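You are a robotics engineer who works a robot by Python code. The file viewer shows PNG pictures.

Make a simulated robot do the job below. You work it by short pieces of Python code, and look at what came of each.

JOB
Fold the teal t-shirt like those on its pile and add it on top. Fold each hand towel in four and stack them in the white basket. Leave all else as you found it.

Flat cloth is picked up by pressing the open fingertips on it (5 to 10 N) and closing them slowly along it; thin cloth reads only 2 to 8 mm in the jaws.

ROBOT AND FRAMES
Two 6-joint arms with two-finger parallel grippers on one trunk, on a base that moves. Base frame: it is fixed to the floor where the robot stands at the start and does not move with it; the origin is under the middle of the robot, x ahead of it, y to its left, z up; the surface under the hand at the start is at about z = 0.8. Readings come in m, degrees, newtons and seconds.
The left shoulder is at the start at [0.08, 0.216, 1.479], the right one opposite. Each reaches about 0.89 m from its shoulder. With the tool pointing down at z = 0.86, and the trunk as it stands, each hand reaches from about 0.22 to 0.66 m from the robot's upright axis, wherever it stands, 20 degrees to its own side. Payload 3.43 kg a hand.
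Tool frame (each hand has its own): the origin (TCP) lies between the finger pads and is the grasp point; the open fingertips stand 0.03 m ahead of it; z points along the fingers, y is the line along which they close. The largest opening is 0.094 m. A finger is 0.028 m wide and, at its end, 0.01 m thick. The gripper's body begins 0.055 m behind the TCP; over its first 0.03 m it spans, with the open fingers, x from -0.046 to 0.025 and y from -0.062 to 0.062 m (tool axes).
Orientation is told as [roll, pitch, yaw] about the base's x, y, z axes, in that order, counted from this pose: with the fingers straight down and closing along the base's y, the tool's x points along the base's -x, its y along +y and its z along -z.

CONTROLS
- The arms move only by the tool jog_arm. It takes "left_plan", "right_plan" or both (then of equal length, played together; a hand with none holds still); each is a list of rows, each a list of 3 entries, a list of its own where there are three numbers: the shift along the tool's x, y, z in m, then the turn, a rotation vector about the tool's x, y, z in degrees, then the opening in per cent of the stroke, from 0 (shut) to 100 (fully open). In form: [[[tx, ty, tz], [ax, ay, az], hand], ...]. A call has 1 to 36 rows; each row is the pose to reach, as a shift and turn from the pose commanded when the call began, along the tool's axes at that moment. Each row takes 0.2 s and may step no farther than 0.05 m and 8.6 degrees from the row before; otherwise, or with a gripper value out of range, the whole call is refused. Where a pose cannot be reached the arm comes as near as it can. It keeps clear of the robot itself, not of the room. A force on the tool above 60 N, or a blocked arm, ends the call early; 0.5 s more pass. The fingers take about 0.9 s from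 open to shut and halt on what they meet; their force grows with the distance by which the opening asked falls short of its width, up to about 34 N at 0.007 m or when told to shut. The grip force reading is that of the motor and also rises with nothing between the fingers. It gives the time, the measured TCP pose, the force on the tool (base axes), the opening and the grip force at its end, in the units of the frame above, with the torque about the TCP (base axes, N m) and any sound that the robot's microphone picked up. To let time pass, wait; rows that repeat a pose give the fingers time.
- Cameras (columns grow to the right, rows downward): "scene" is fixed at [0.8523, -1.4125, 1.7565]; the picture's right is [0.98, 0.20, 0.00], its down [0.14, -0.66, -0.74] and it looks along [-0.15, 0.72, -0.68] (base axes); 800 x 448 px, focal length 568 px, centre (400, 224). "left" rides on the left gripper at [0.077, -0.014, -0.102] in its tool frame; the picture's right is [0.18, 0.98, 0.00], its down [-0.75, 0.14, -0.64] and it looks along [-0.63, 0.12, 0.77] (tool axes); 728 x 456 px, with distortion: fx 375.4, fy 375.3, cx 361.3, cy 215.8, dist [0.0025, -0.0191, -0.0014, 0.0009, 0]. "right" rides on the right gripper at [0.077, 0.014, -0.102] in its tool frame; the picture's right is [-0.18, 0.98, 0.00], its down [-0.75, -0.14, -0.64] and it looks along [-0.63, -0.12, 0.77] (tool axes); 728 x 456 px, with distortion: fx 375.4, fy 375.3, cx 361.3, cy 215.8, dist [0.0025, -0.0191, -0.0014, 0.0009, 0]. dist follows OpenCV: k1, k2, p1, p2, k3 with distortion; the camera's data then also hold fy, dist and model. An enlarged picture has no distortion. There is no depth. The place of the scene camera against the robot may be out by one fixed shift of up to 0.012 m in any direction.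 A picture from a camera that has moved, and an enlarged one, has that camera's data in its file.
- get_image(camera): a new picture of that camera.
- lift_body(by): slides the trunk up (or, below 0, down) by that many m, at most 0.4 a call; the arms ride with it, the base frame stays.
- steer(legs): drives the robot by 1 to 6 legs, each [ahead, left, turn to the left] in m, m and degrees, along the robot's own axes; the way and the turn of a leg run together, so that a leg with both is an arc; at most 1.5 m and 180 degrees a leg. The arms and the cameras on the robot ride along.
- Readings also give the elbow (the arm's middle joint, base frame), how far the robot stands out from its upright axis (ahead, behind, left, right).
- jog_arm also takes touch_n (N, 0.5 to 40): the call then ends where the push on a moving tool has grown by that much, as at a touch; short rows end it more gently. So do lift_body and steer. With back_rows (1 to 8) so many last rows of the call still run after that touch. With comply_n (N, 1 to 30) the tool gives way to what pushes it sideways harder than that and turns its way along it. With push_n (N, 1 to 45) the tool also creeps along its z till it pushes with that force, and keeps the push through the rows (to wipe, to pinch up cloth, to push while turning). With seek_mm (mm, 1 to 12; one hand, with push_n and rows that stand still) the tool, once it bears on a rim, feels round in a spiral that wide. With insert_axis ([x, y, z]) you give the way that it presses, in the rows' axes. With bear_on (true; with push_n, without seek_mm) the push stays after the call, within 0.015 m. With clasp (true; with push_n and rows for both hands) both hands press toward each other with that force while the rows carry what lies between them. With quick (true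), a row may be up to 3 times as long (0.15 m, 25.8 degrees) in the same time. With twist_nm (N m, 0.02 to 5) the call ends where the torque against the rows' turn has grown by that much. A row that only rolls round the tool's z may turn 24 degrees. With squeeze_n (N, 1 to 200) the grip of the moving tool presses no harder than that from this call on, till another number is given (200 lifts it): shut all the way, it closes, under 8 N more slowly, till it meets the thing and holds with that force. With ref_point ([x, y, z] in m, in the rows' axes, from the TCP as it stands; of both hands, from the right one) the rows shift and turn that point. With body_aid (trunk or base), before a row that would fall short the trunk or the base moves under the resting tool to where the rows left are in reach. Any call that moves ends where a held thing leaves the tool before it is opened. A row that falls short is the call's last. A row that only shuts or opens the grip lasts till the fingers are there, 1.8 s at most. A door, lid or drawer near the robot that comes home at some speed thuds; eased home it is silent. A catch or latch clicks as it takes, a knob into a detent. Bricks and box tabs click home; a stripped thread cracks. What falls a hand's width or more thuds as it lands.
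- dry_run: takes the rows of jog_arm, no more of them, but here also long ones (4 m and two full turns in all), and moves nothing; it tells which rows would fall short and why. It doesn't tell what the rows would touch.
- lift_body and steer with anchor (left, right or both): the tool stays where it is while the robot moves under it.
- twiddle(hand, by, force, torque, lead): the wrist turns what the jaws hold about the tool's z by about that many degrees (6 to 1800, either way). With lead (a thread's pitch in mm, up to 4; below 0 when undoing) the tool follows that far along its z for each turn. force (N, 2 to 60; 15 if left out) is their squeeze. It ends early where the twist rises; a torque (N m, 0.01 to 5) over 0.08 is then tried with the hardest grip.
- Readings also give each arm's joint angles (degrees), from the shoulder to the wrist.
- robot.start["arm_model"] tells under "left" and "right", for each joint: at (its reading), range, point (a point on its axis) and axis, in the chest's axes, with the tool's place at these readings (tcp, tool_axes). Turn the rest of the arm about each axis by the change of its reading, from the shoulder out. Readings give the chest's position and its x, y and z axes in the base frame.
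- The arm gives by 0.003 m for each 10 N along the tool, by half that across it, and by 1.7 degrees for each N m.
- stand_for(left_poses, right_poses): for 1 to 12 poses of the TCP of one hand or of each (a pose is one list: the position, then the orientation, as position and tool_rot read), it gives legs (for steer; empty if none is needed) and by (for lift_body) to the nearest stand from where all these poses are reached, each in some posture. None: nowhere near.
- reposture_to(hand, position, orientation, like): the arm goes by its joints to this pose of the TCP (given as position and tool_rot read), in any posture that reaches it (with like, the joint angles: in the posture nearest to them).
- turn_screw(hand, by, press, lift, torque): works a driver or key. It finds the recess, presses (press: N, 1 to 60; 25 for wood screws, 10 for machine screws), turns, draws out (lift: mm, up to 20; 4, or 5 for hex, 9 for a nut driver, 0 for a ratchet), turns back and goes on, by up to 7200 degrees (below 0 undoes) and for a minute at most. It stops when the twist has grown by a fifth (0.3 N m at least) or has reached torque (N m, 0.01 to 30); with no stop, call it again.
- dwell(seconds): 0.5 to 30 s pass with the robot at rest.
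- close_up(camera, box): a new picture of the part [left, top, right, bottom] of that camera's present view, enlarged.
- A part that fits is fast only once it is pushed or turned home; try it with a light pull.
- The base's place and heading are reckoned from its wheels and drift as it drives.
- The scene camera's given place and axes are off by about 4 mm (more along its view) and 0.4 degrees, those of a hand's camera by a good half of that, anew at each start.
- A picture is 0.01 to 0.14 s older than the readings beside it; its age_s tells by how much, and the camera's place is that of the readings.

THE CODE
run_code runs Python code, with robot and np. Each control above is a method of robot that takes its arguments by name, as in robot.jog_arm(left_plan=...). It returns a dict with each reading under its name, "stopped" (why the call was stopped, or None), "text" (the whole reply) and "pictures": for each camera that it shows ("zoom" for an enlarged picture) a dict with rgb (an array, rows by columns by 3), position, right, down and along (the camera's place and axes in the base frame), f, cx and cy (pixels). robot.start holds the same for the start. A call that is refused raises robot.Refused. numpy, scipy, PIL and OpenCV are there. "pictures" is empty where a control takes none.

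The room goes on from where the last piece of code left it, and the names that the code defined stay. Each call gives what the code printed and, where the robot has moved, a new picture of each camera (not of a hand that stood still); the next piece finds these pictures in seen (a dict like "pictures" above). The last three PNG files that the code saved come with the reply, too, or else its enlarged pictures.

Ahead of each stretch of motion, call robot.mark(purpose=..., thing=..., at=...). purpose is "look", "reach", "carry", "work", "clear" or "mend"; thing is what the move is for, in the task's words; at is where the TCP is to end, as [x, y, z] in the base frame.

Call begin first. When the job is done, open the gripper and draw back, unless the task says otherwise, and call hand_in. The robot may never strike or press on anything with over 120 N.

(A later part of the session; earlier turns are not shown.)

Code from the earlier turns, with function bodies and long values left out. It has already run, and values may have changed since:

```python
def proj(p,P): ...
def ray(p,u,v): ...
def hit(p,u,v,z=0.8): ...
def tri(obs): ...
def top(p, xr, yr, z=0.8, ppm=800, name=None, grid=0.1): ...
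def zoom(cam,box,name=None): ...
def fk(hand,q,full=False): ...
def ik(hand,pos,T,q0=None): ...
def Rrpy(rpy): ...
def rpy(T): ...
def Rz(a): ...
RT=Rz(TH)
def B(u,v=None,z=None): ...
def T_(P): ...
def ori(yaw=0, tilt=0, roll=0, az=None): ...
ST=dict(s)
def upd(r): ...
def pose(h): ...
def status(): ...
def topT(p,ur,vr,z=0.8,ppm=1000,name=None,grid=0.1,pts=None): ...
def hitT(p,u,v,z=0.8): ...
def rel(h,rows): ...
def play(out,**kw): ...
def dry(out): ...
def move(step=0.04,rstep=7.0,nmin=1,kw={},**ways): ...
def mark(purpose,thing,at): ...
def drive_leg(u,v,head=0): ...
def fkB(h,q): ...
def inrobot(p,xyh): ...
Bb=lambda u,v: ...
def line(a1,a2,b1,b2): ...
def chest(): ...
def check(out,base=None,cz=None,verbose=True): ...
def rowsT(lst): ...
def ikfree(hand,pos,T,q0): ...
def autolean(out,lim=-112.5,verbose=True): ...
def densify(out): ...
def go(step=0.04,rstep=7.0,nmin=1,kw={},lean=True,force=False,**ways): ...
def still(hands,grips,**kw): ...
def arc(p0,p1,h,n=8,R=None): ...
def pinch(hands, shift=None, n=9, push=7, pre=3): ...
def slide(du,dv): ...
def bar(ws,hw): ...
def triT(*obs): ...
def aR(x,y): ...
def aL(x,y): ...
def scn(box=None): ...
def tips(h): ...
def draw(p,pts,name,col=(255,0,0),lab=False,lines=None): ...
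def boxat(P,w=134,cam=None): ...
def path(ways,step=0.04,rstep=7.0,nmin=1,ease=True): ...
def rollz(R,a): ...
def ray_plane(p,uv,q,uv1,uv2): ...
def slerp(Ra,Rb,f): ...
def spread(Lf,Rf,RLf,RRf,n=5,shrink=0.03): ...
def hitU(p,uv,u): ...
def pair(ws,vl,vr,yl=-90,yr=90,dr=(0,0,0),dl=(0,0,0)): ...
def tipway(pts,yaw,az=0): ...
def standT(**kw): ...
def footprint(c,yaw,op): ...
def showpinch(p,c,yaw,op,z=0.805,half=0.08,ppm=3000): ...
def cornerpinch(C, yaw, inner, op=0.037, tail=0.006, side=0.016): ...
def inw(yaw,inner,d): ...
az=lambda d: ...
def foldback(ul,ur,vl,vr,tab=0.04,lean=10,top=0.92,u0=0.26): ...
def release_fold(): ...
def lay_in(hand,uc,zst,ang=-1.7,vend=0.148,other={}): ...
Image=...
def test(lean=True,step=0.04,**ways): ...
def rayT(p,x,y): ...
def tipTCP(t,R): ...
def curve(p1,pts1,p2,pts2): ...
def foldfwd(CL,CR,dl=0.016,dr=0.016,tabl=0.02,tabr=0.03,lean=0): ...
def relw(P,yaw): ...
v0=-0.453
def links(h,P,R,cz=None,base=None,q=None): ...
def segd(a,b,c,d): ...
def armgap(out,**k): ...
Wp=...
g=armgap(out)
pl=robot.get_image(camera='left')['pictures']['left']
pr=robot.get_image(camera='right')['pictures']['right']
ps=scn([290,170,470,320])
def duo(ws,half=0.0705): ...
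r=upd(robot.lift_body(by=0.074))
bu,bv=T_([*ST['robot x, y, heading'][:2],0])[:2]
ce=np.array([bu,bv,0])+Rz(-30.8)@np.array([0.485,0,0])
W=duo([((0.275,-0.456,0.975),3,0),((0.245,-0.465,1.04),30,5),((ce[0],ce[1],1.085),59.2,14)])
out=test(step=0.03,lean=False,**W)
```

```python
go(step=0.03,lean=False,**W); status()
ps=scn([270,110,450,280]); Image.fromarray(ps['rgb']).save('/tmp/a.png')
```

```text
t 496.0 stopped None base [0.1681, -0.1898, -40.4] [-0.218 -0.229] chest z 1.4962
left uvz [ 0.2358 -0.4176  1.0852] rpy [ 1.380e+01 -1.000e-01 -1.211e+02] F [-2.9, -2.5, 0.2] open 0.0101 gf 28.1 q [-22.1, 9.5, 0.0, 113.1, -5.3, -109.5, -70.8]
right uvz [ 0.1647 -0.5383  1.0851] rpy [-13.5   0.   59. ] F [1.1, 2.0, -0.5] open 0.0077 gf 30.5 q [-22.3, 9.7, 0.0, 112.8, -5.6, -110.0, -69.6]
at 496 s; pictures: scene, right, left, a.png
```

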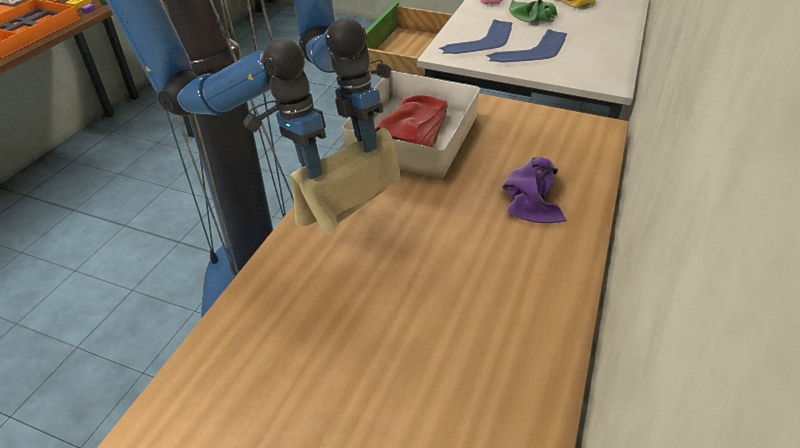

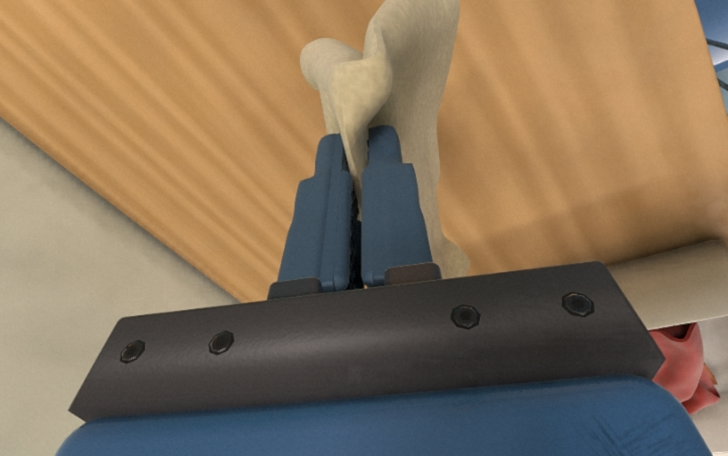

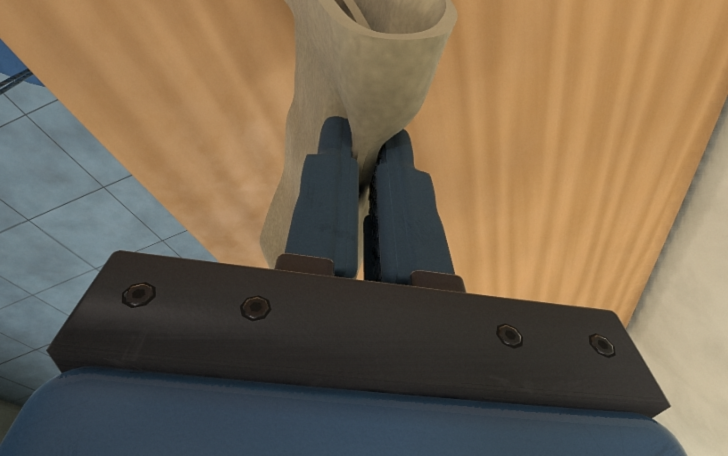

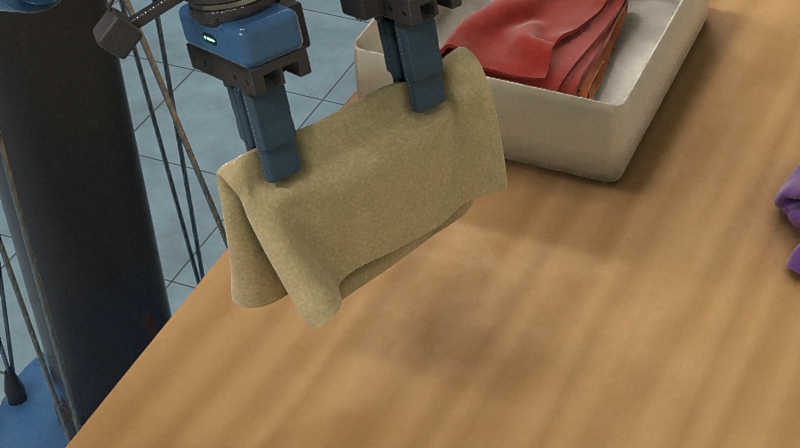

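```python
for x,y in [(320,330),(245,308),(506,188)]:
    c,d=rayT(ps,x,y); print((x,y),[(c+d*(vv-c[1])/d[1]).round(3).tolist() for vv in ((-0.62,-0.6,-0.58,-0.56) if x<400 else (-0.40,-0.38,-0.36))])
mark('carry','beige hand towel',(0.2,-0.02,1.085))
r=upd(robot.steer(legs=[drive_leg(-0.30,0.04,0)])); print(r['stopped']); status()
ps=scn([340,20,500,170]); Image.fromarray(ps['rgb']).save('/tmp/a.png')
```

```text
(320, 330) [[0.247, -0.62, 0.993], [0.235, -0.6, 0.971], [0.223, -0.58, 0.949], [0.211, -0.56, 0.927]]
(245, 308) [[0.185, -0.62, 0.994], [0.171, -0.6, 0.972], [0.157, -0.58, 0.95], [0.143, -0.56, 0.928]]
(506, 188) [[0.309, -0.4, 0.982], [0.301, -0.38, 0.965], [0.294, -0.36, 0.948]]
None
t 498.9 stopped None base [0.1269, 0.0804, -8.6] [-0.303  0.03 ] chest z 1.4962
left uvz [0.1816 0.1071 1.0847] rpy [ 13.8   0.1 -89.8] F [-0.4, -2.3, 0.6] open 0.0101 gf 28.1 q [-22.1, 9.5, 0.0, 113.1, -5.3, -109.5, -70.9]
right uvz [ 0.1834 -0.0331  1.0842] rpy [-13.4  -0.2  90.2] F [-1.4, -0.9, 1.1] open 0.0077 gf 30.1 q [-22.3, 9.7, 0.0, 112.8, -5.6, -109.9, -69.5]
at 499 s; pictures: scene, right, left, a.png
```

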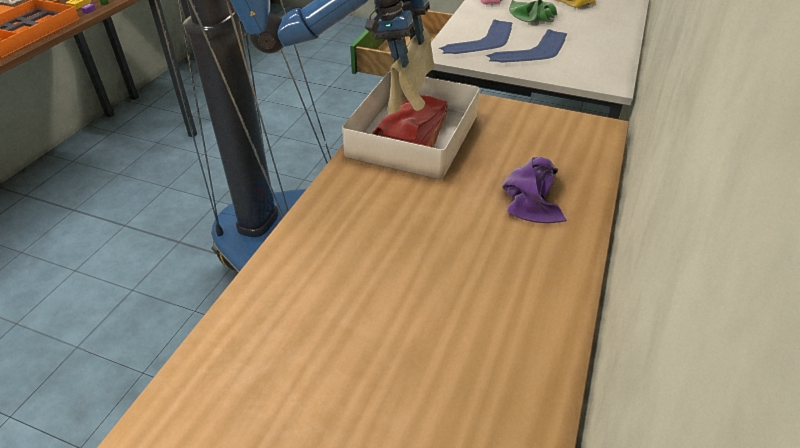

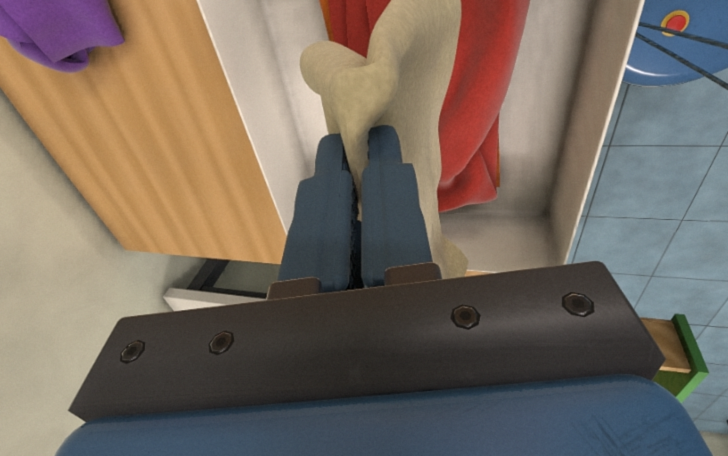

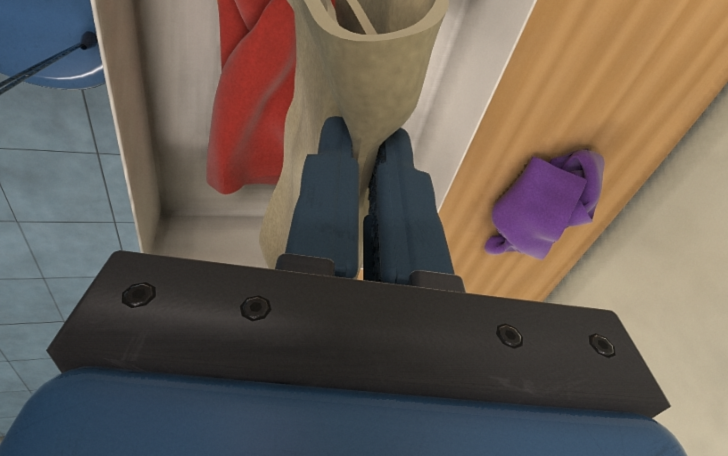

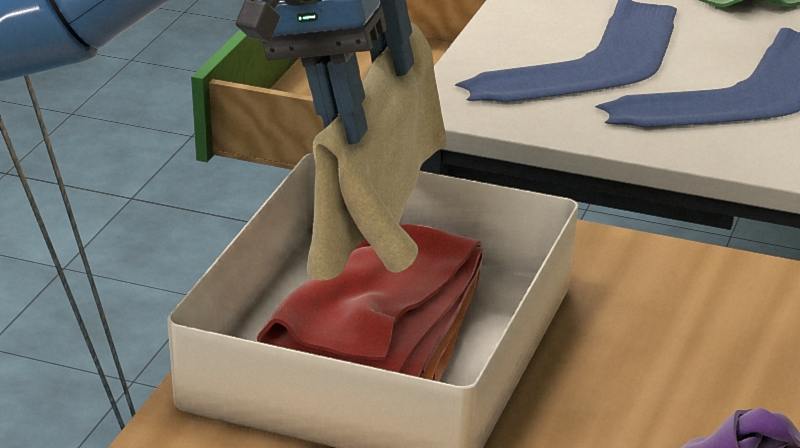

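```python
pl=robot.get_image(camera='left')['pictures']['left']; pr=robot.get_image(camera='right')['pictures']['right']
Image.fromarray(np.hstack([topT(pl,(0.0,0.4),(-0.2,0.26),z=0.855,ppm=1200,grid=0.05),topT(pr,(0.0,0.4),(-0.2,0.26),z=0.855,ppm=1200,grid=0.05)])).save('/tmp/b.png')
print('red open-end fold corner',hitT(pl,222,192,0.855).round(3),'scene',hitT(ps,259,338,0.855).round(3))
print('red nose near corner',hitT(pr,496,195,0.85).round(3))
print('rim corners',hitT(pl,143,253,0.897).round(3),hitT(ps,169,319,0.897).round(3))
print('far leg corner',triT((ps,405,268),(pr,312,50)))
print('near leg corner',triT((ps,322,280),(pl,268,255)))
def projT(p,P):
    q=B(P)-p['position']; z=q@p['along']; return (p['cx']+p['f']*(q@p['right'])/z, p['cy']+p['f']*(q@p['down'])/z)
for h in('left','right'):
    P,R=pose(h); print(h,np.round(projT(ps,T_(P+0.03*R[:,2]))))
```

```text
red open-end fold corner [ 0.12  -0.064  0.855] scene [ 0.098 -0.072  0.855]
red nose near corner [0.125 0.154 0.85 ]
rim corners [ 0.047 -0.106  0.897] [ 0.034 -0.131  0.897]
far leg corner ([0.2388, -0.0461, 0.9514], [0.0058, 0.0058])
near leg corner ([0.163, -0.0753, 0.9354], [0.0013, 0.0013])
left [418.  76.]
right [367. 143.]
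at 500 s; pictures: b.png
```

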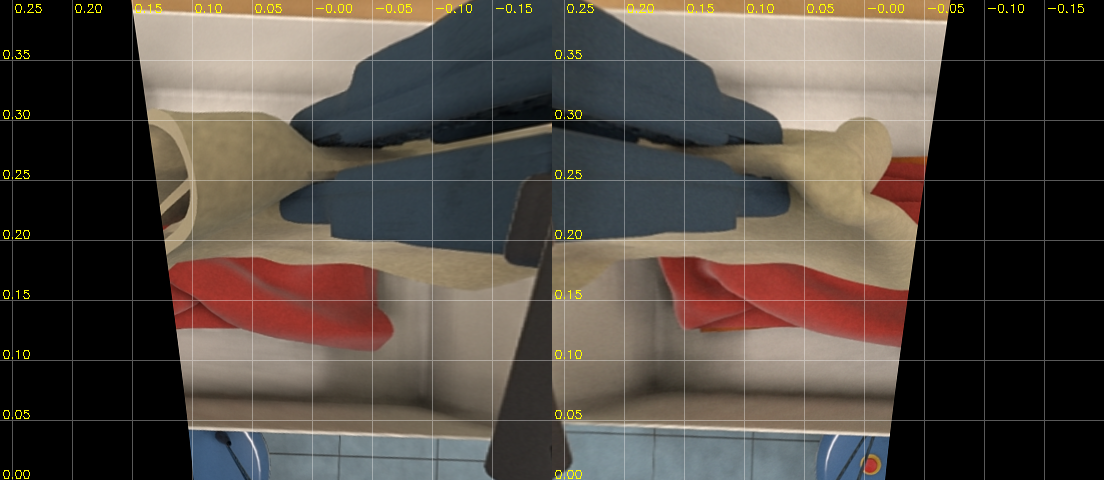

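```python
def duotips(pts,v,phi,half=0.0705):
    ws=[]
    for u,z,t in pts:
        ws.append(((u-0.03*np.sin(np.radians(t)),v,z+0.03*np.cos(np.radians(t))),phi,t))
    return duo(ws,half)
mark('carry','beige hand towel',(0.15,-0.022,0.915))
W=duotips([(0.245,1.035,18),(0.268,0.995,20),(0.268,0.968,21),(0.236,0.958,24),(0.205,0.943,24)],0.049,88.8)
go(step=0.018,lean=False,**W); status()
ps=scn([365,60,475,160]); Image.fromarray(ps['rgb']).save('/tmp/a.png')
```

```text
t 503.4 stopped None base [0.127, 0.0832, -8.7] [-0.304  0.033] chest z 1.4962
left uvz [0.1919 0.122  0.9716] rpy [ 24.   -0.2 -91.3] F [-1.4, -2.7, 1.6] open 0.0098 gf 27.6 q [-21.2, 0.4, 0.0, 100.6, -7.6, -78.3, -71.0]
right uvz [ 0.1897 -0.0185  0.9716] rpy [-23.7   0.1  89. ] F [-0.8, 1.1, 0.2] open 0.0077 gf 30.0 q [-25.9, 1.9, 0.0, 99.1, -11.1, -80.0, -62.4]
at 504 s; pictures: scene, right, left, a.png
```

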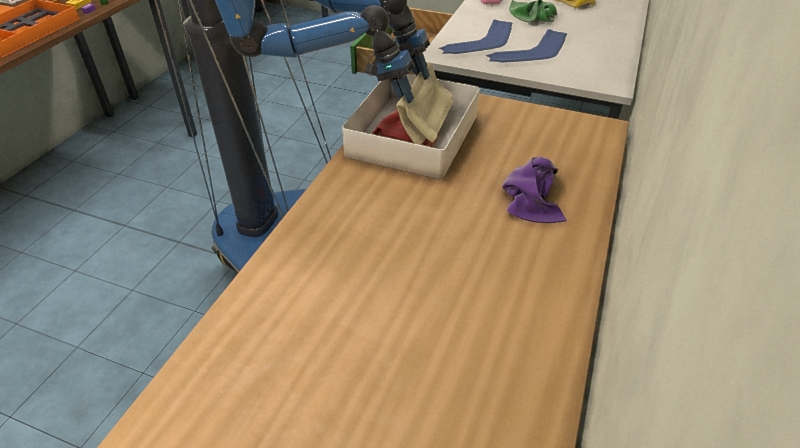

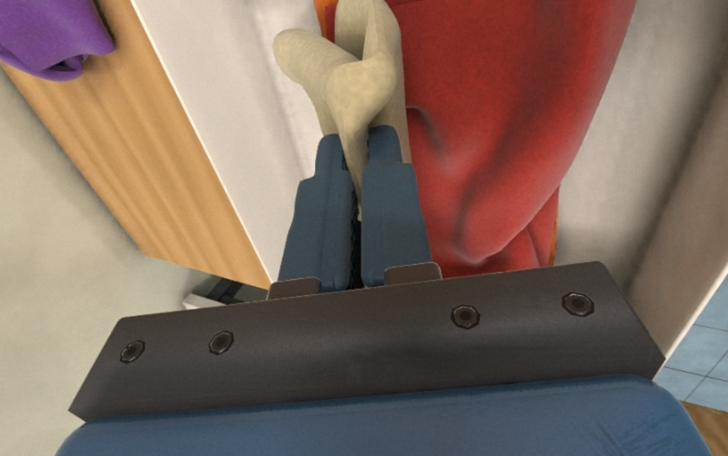

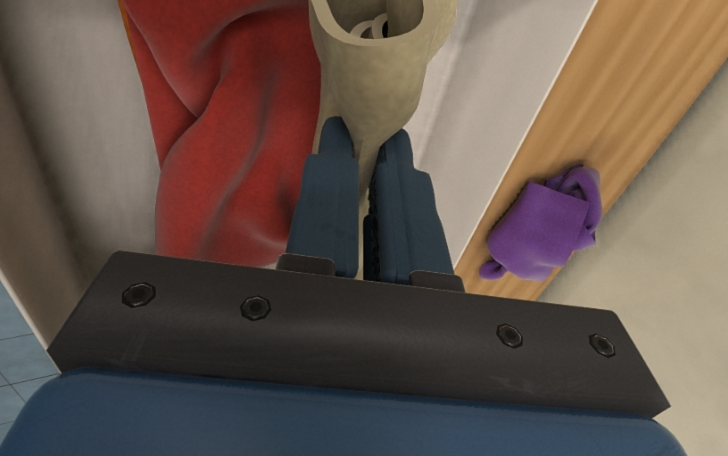

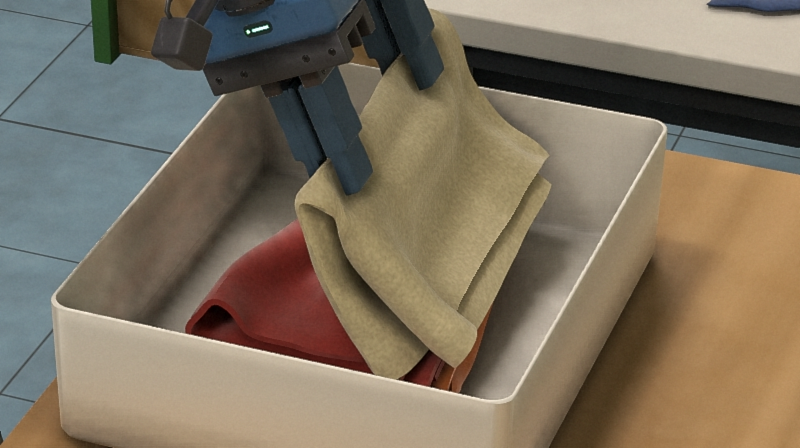

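```python
W=duotips([(0.18,0.922,24),(0.163,0.9,22),(0.157,0.886,20)],0.051,88.8)
go(step=0.014,lean=False,**W); status()
ps=scn([365,60,475,160]); Image.fromarray(ps['rgb']).save('/tmp/a.png')
```

```text
t 505.8 stopped None base [0.127, 0.0832, -8.7] [-0.304  0.033] chest z 1.4962
left uvz [0.1483 0.1211 0.9134] rpy [ 20.5  -0.1 -91.2] F [-1.6, -4.4, 2.9] open 0.0098 gf 27.3 q [-23.4, -4.2, 0.0, 96.1, -7.6, -72.8, -67.6]
right uvz [ 0.1455 -0.0195  0.914 ] rpy [-20.4   0.1  88.7] F [-0.3, 2.4, 1.2] open 0.0077 gf 29.9 q [-28.3, -2.9, 0.0, 94.8, -10.7, -74.5, -58.2]
at 506 s; pictures: scene, right, left, a.png
```

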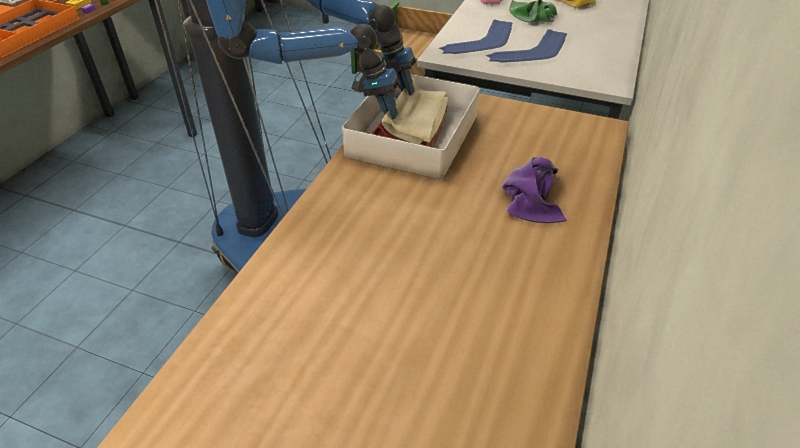

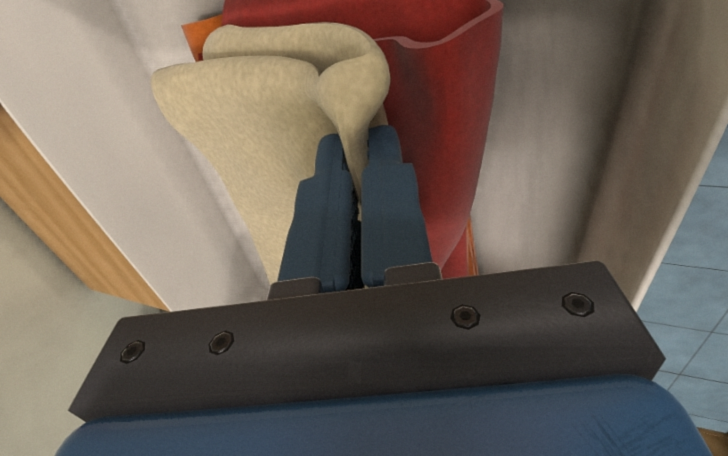

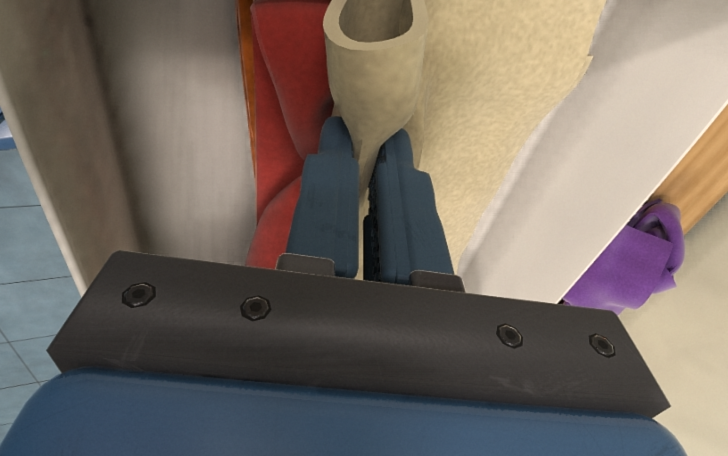

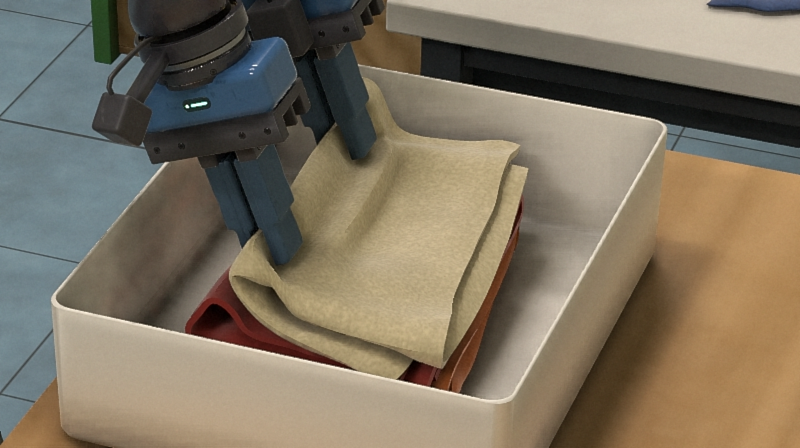

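```python
mark('clear','beige hand towel',(0.14,-0.03,1.02))
L0=T_(pose('left')[0]);R0_=T_(pose('right')[0])
def relw(P,yaw): return [(P+[-0.004,0,0.003],ori(yaw,18,az=0),28),(P+[-0.012,0,0.008],ori(yaw,14,az=0),58),(P+[-0.016,0,0.04],ori(yaw,12,az=0),62)]
go(left=relw(L0,-91.2),right=relw(R0_,88.8),step=0.008,lean=False)
go(left=[((0.15,0.14,1.02),ori(-85,10,az=0),60)],right=[((0.15,-0.05,1.02),ori(80,10,az=0),60)],step=0.035)
status()
ps=scn([365,60,475,160]); Image.fromarray(ps['rgb']).save('/tmp/a.png')
pp=scn([485,145,585,230]); Image.fromarray(pp['rgb']).save('/tmp/b.png')
```

```text
t 509.8 stopped None base [0.127, 0.0832, -8.7] [-0.304  0.033] chest z 1.4962
left uvz [0.1512 0.1397 1.0204] rpy [  9.8  -0.9 -85.2] F [-0.8, -0.3, 1.1] open 0.0564 gf 0.1 q [-18.5, 2.5, 0.0, 109.9, -3.0, -102.9, -68.4]
right uvz [ 0.1494 -0.0505  1.0205] rpy [-9.8 -1.9 80.2] F [0.7, -0.7, 1.2] open 0.0559 gf 0.0 q [-20.5, 2.4, 0.0, 110.0, -3.6, -103.1, -59.7]
at 510 s; pictures: scene, right, left, a.png, b.png
```

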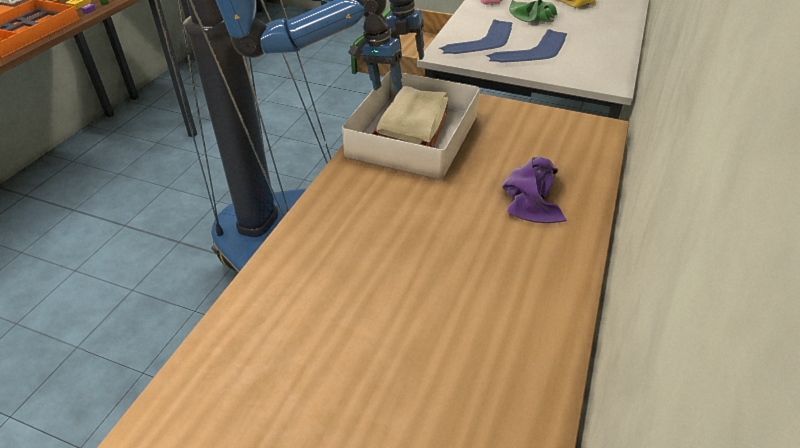

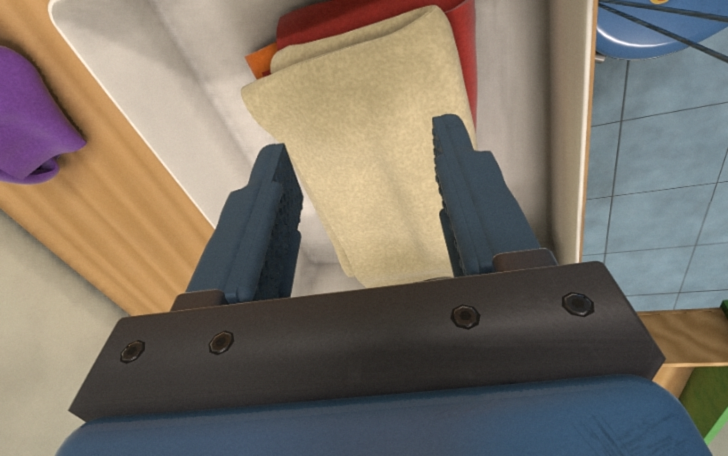

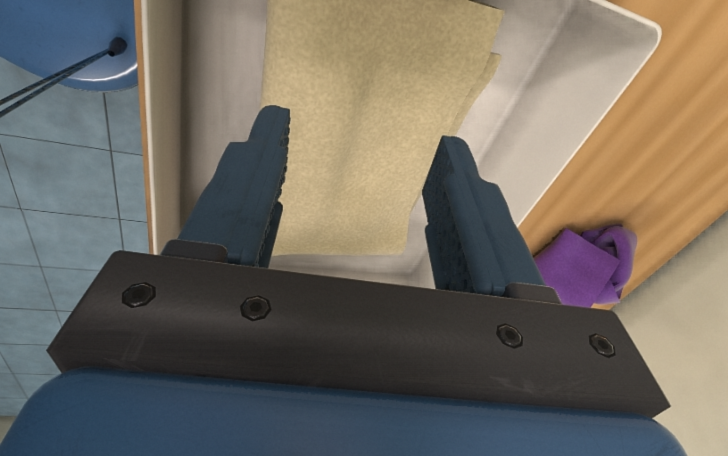

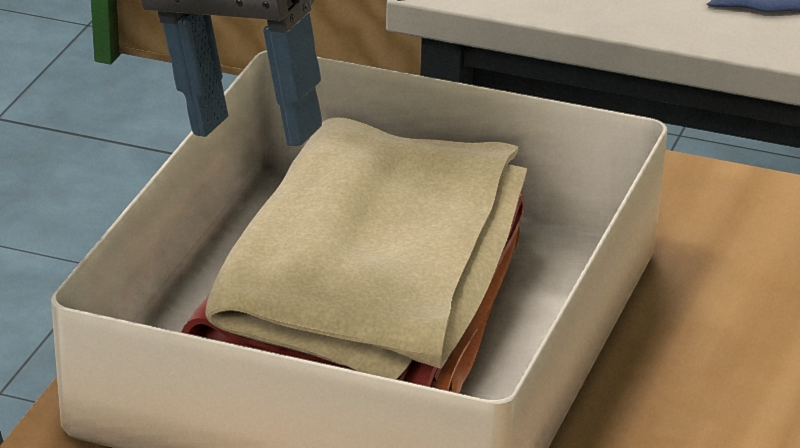

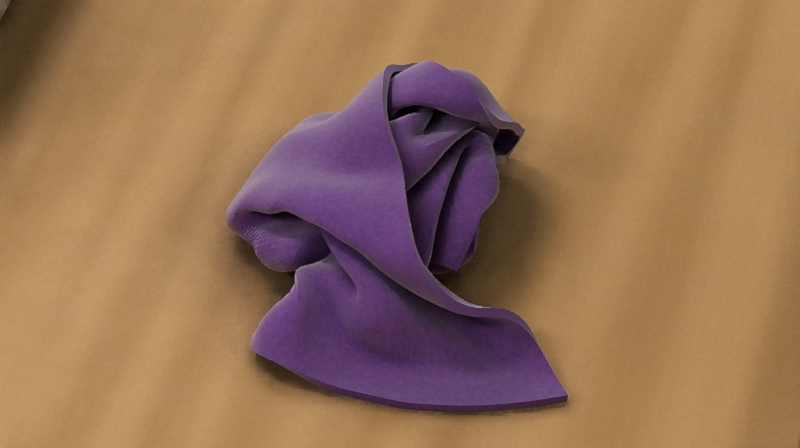

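```python
pl=zoom('left',[520,210,660,315],'/tmp/a.png'); pr=zoom('right',[0,30,130,200],'/tmp/b.png')
topT(pp,(0.45,0.72),(-0.28,0.05),z=0.81,ppm=2400,name='/tmp/c.png',grid=0.05)
print(hitT(pp,567,398,0.804),hitT(pp,252,345,0.81))
```

```text
[ 0.6717198  -0.18508677  0.804     ] [ 0.52458743 -0.20881117  0.81      ]
at 510 s; pictures: a.png, b.png, c.png
```

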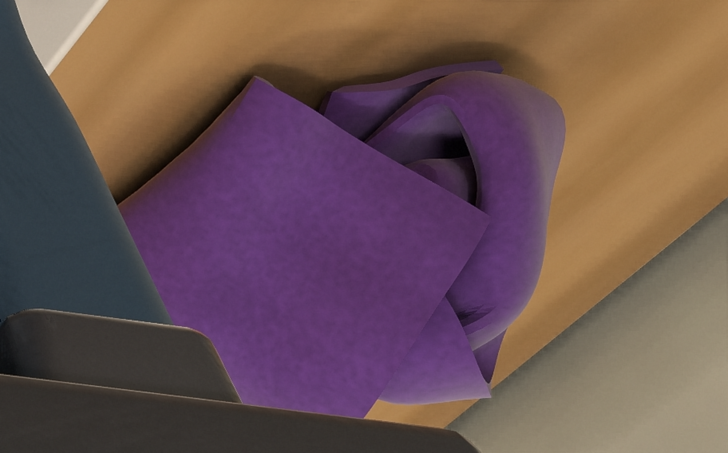

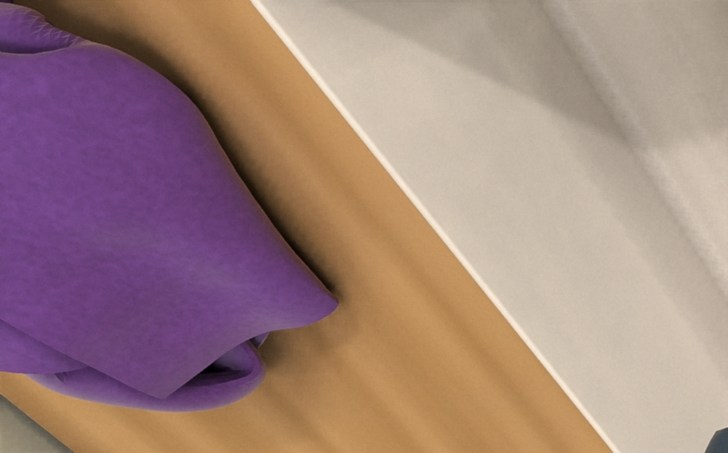

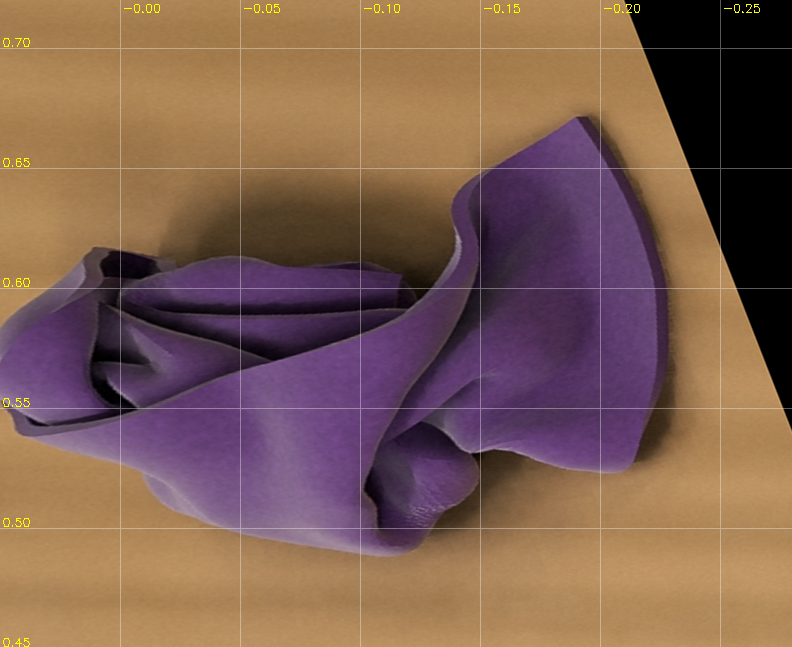

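```python
P2=triT((pl,488,214),(pr,163,399)); print('P2',P2)
print('fold end',triT((pl,255,76),(pr,338,302)))
pp_o=dict(pp); pp_o['position']=np.array(pp['position'])+RT@np.array([0.014,0.004,0])
print('proj P2 in scene',projT(pp_o,P2[0]))
E=curve(pp_o,[(415,63),(388,68),(385,100),(392,135),(405,180),(408,230),(425,280)],pl,[(488,214),(446,296),(380,398),(364,418)])
print(E.round(3))
print('P1',hitT(pp_o,567,398,0.805))
```

```text
P2 ([0.5838, -0.0392, 0.8598], [0.001, 0.001])
fold end ([0.5312, -0.0383, 0.8061], [0.0007, 0.0007])
proj P2 in scene (np.float64(429.78260812131225), np.float64(90.01390761598185))
[[ 0.572 -0.032  0.867]
 [ 0.563 -0.056  0.879]
 [ 0.568 -0.09   0.884]
 [ 0.577 -0.112  0.881]
 [ 0.591 -0.126  0.871]
 [ 0.602 -0.14   0.859]
 [ 0.618 -0.155  0.848]]
P1 [ 0.68571345 -0.18227462  0.805     ]
at 510 s; pictures: none, as the robot has not moved
```

```python
for base in [(-0.16,-0.1,0),(-0.16,-0.13,0)]:
  for cz in (1.30,1.26,1.22):
    print(base,cz)
    o={'left':[(B(0.57,-0.06,0.885),ori(-90,t,az=-10)) for t in (20,15,10,5,0)],'right':[(B(0.645,-0.17,0.836),ori(90,t,az=0)) for t in (35,30,25,20,15)]+[(B(u,-0.19,0.835),ori(90)) for u in (0.53,0.55,0.57,0.59)]}
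    check(o,base=base,cz=cz)
```

```text
(-0.16, -0.1, 0) 1.3
left err [0, 0, 0, 4, 16] min elbow z 1.07 q [-15.  67.   0.  12.   0. -76. -75.]
right err [7, 15, 23, 32, 42, 5, 7, 20, 34] min elbow z 1.14 q [-11.  63.   0.  12.   0. -69. -79.]
(-0.16, -0.1, 0) 1.26
left err [0, 0, 0, 0, 8] min elbow z 1.04 q [-15.  70.   0.  12.   0. -81. -75.]
right err [0, 1, 11, 21, 31, 15, 2, 10, 24] min elbow z 1.07 q [-11.  66.   0.  12.   0. -74. -79.]
(-0.16, -0.1, 0) 1.22
left err [0, 0, 0, 0, 2] min elbow z 1.00 q [-15.  73.   0.  12.   0. -85. -75.]
right err [0, 0, 0, 11, 22, 23, 10, 2, 15] min elbow z 1.02 q [-11.  69.   0.  12.   0. -79. -79.]
(-0.16, -0.13, 0) 1.3
left err [0, 0, 0, 0, 11] min elbow z 1.06 q [-13.  66.   0.  12.   0. -77. -77.]
right err [13, 20, 29, 38, 47, 0, 11, 24, 38] min elbow z 1.14 q [-13.  63.   0.  12.   0. -68. -77.]
(-0.16, -0.13, 0) 1.26
left err [0, 0, 0, 0, 3] min elbow z 1.03 q [-13.  70.   0.  12.  -0. -82. -77.]
right err [0, 7, 16, 26, 36, 10, 1, 14, 28] min elbow z 1.10 q [-13.  66.   0.  12.   0. -73. -77.]
(-0.16, -0.13, 0) 1.22
left err [0, 0, 0, 0, 0] min elbow z 1.00 q [-13.  67.   0.  26.  -0. -93. -77.]
right err [0, 0, 6, 16, 27, 19, 6, 6, 20] min elbow z 1.04 q [-13.  69.   0.  12.   0. -78. -77.]
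at 510 s; pictures: none, as the robot has not moved
```

```python
mark('reach','purple hand towel',(0.57,-0.06,0.89))
r=upd(robot.steer(legs=[drive_leg(-0.165,-0.13,0)])); print(r['stopped']); status()
Wp=dict(left=[((0.42,-0.03,1.12),ori(-90,16,az=-10),55),((0.55,-0.03,1.225),ori(-90,16,az=-10),50)],right=[((0.44,-0.22,1.11),ori(88,22,az=5),50),((0.6,-0.215,1.2),ori(90,30,az=5),39)])
out=test(step=0.045,**Wp); print(armgap(out)[:,0])
```

```text
None
t 511.8 stopped None base [0.2296, -0.1038, -10.2] [-0.171 -0.134] chest z 1.4962
left uvz [ 0.2841 -0.033   1.0207] rpy [ 10.   -1.1 -86.3] F [-1.2, -1.0, 0.8] open 0.0564 gf 0.0 q [-18.5, 2.4, 0.0, 109.9, -3.0, -102.8, -68.4]
right uvz [ 0.2786 -0.2233  1.0217] rpy [-10.   -1.7  79.1] F [-0.6, 0.8, 1.4] open 0.0559 gf 0.1 q [-20.6, 2.4, 0.0, 110.0, -3.6, -103.0, -59.7]
10 every row is in reach
[0.193 0.196 0.199 0.203 0.207 0.207 0.208 0.208 0.208 0.208]
at 512 s; pictures: scene, right, left
```

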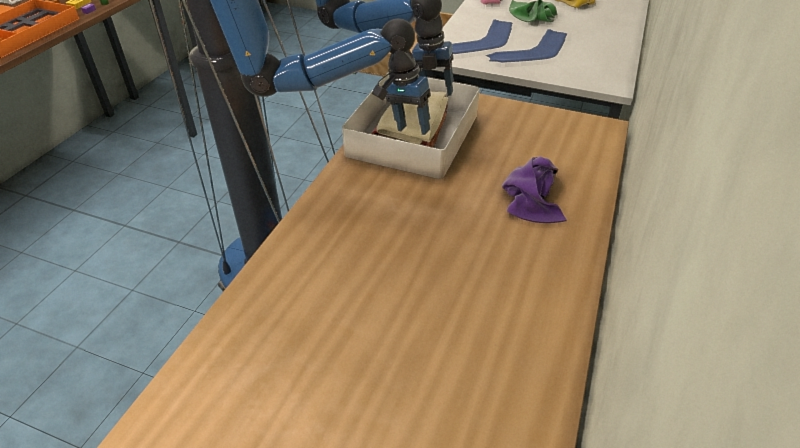

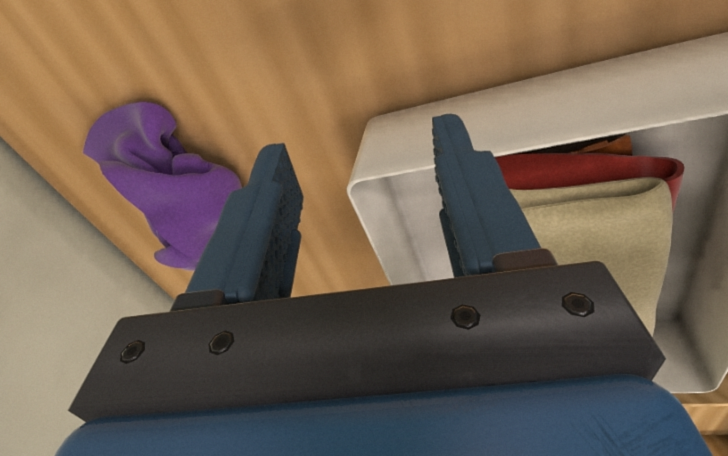

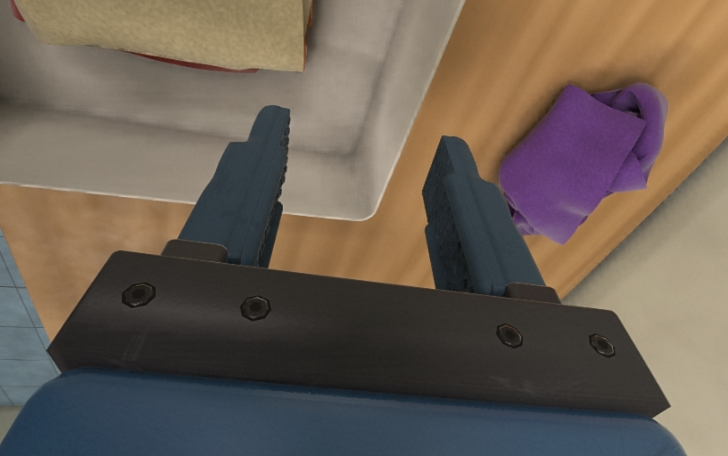

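```python
pl0=zoom('left',[490,70,690,255],'/tmp/c.png'); pr0=zoom('right',[60,85,260,280])
check({h:[(P-np.array([0,0,0.27]),R) for P,R,_ in out[h][-1:]] for h in out},cz=1.226)
go(step=0.045,**Wp)
r=upd(robot.lift_body(by=-0.27)); status()
pl1=zoom('left',[230,0,500,270],'/tmp/a.png'); pr1=zoom('right',[230,0,500,270],'/tmp/b.png')
```

```text
left err [0] min elbow z 1.02 q [ -10.   51.    0.   69.   -0. -104.  -80.]
right err [0] min elbow z 1.02 q [-12.  49.   0.  64.  -3. -83. -79.]
t 518.7 stopped None base [0.2296, -0.1038, -10.2] [-0.171 -0.134] chest z 1.2265
left uvz [ 0.5525 -0.033   0.9538] rpy [ 15.5  -2.6 -90.6] F [-0.3, -2.2, 2.2] open 0.0485 gf 0.1 q [-9.8, 50.6, 0.0, 69.3, -0.1, -104.2, -80.2]
right uvz [ 0.6022 -0.2184  0.9285] rpy [-29.9  -2.8  90.5] F [-0.5, -0.1, -0.8] open 0.0379 gf 0.0 q [-11.9, 49.0, 0.0, 63.9, -3.2, -83.1, -78.5]
at 519 s; pictures: scene, right, left, c.png, a.png, b.png
```

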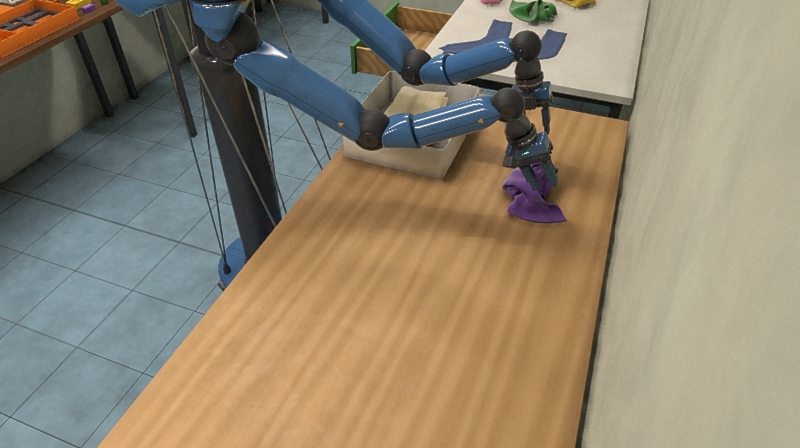

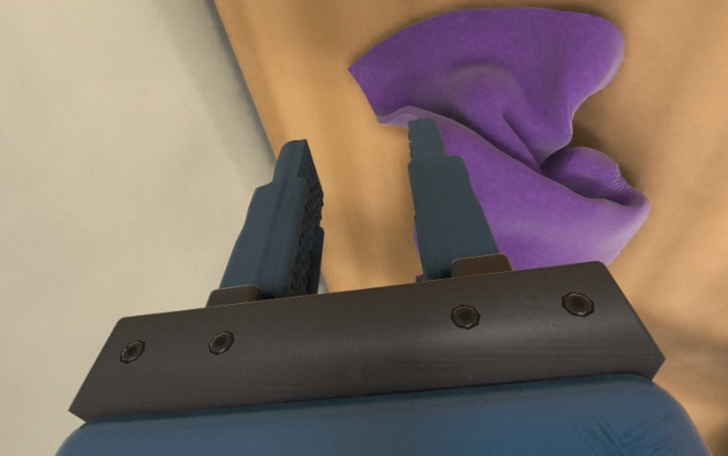

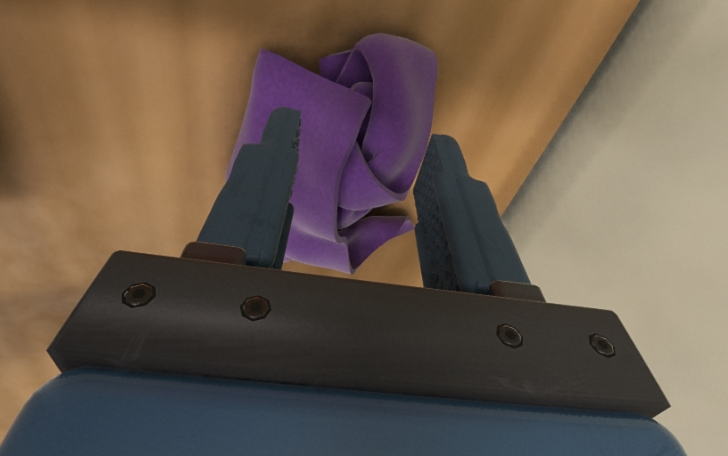

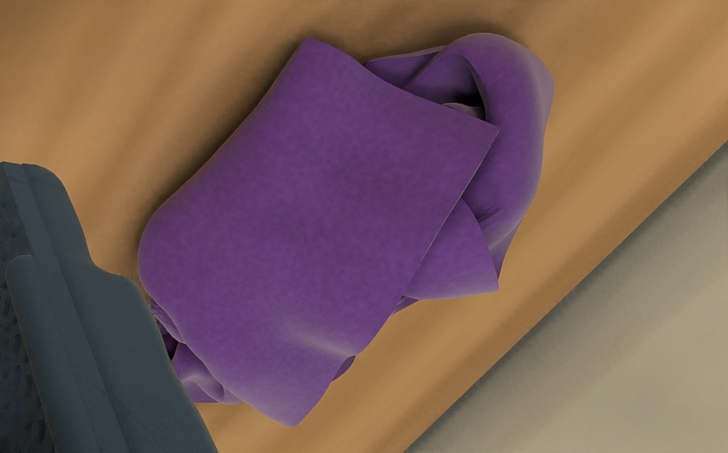

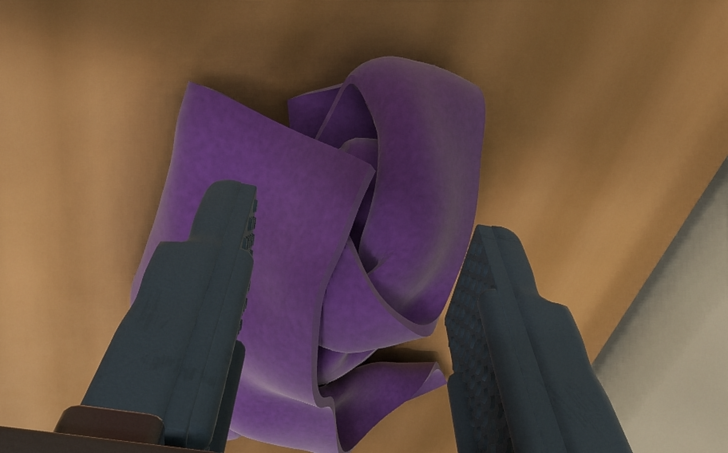

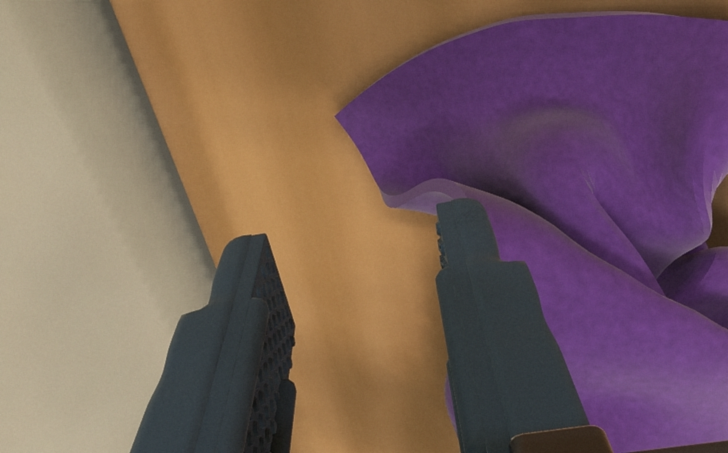

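```python
print('P2',triT((pl0,499,128),(pl1,375,170)))
print('fold end',triT((pl0,306,38),(pl1,190,83)))
print('short edge'); print(curve(pl1,[(375,170),(362,200),(349,235),(330,275),(320,310),(318,370)],pl0,[(499,128),(462,197),(405,295),(355,357),(330,385)]).round(3))
print('long edge'); print(curve(pl1,[(340,150),(315,138),(288,126),(240,105)],pl0,[(499,128),(440,105),(400,90),(362,65),(306,38)]).round(3))
print('roll inner edge'); print(curve(pl1,[(352,84),(372,115),(379,150),(372,205),(362,245)],pl0,[(447,48),(470,70),(483,100),(485,120),(480,160)]).round(3))
print('inner flap corner',triT((pl0,498,290),(pl1,432,335)))
print('low corner',triT((pl0,362,65),(pl1,289,100)))
prf=robot.get_image(camera='right')['pictures']['right']; plf=robot.get_image(camera='left')['pictures']['left']
print('P1',hitT(pr1,335,117,0.806),hitT(pr1,335,117,0.815), triT((pr1,335,117),(pl1,447,382)))
topT(prf,(0.48,0.72),(-0.28,0.0),z=0.808,ppm=2600,name='/tmp/c.png',grid=0.02)
topT(plf,(0.48,0.72),(-0.2,0.08),z=0.86,ppm=2600,name='/tmp/b.png',grid=0.02)
```

```text
P2 ([0.5865, -0.0429, 0.8591], [0.0009, 0.0009])
fold end ([0.5306, -0.04, 0.8076], [0.0002, 0.0002])
short edge
[[ 0.587 -0.044  0.859]
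 [ 0.582 -0.052  0.864]
 [ 0.578 -0.062  0.871]
 [ 0.571 -0.073  0.878]
 [ 0.569 -0.084  0.883]
 [ 0.572 -0.111  0.885]]
long edge
[[ 0.577 -0.043  0.848]
 [ 0.571 -0.044  0.837]
 [ 0.563 -0.044  0.828]
 [ 0.546 -0.041  0.822]]
roll inner edge
[[ 0.586 -0.03   0.822]
 [ 0.591 -0.035  0.835]
 [ 0.592 -0.043  0.846]
 [ 0.588 -0.055  0.861]
 [ 0.58  -0.057  0.871]]
inner flap corner ([0.6131, -0.0955, 0.8848], [0.0002, 0.0002])
low corner ([0.5683, -0.046, 0.8023], [0.0007, 0.0007])
P1 [ 0.68529056 -0.20777784  0.806     ] [ 0.67876105 -0.21192088  0.815     ] ([0.6854, -0.2074, 0.805], [0.0005, 0.0005])
at 519 s; pictures: c.png, b.png
```

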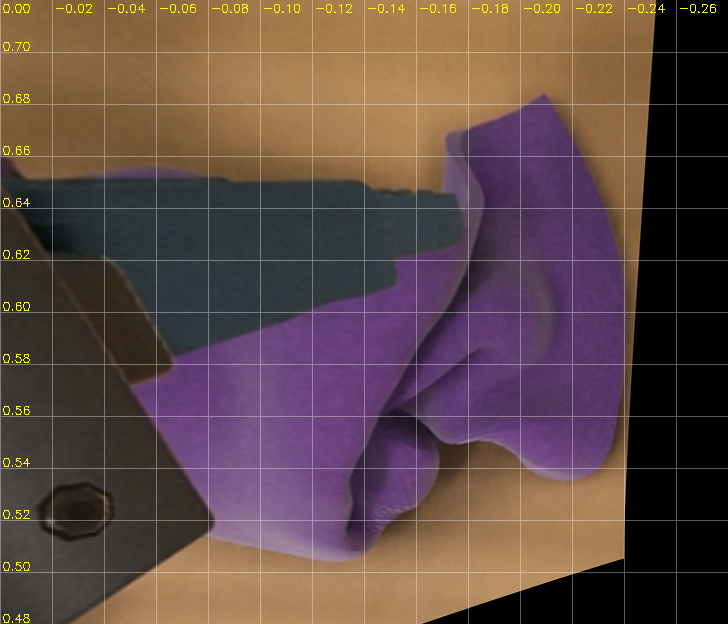

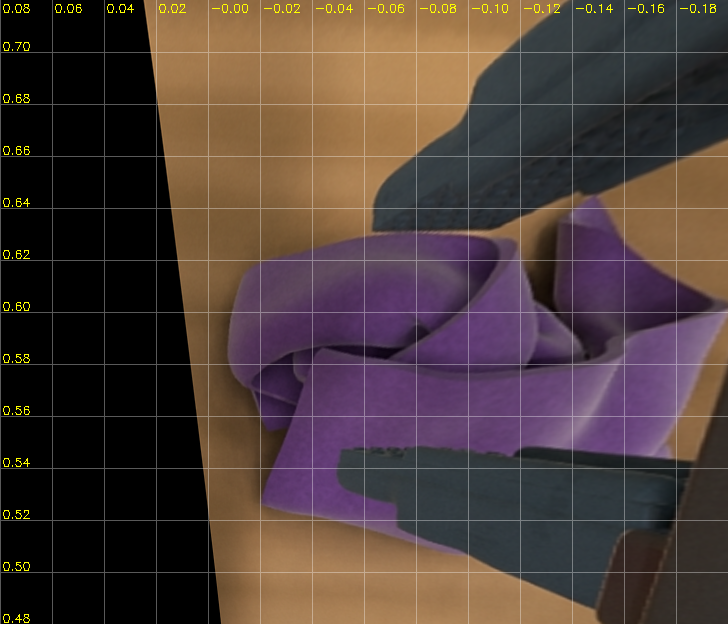

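```python
z1=zoom('left',[315,45,415,175],'/tmp/a.png')
print('small roll edge'); print(curve(pl1,[(342,146),(355,139),(375,139)],pl0,[(440,104),(455,102),(475,107),(484,108)]).round(3))
print('roll rim'); print(curve(pl1,[(318,135),(335,105),(350,83),(368,105),(378,140),(376,185)],pl0,[(402,88),(447,48),(462,56),(478,80),(485,115)]).round(3))
print('inner flap edge'); print(curve(pl0,[(464,199),(478,222),(492,255)],pl1,[(349,238),(362,270),(385,305),(410,325),(432,335)]).round(3))
ps=scn([505,145,575,200]); Image.fromarray(ps['rgb']).save('/tmp/b.png')
```

```text
small roll edge
[[ 0.575 -0.037  0.857]
 [ 0.588 -0.047  0.83 ]
 [ 0.594 -0.044  0.836]]
roll rim
[[ 0.565 -0.032  0.862]
 [ 0.574 -0.029  0.845]
 [ 0.587 -0.032  0.816]
 [ 0.59  -0.033  0.833]
 [ 0.592 -0.041  0.843]
 [ 0.589 -0.046  0.853]]
inner flap edge
[[ 0.58  -0.066  0.871]
 [ 0.582 -0.07   0.88 ]
 [ 0.59  -0.079  0.888]]
at 519 s; pictures: a.png, b.png
```

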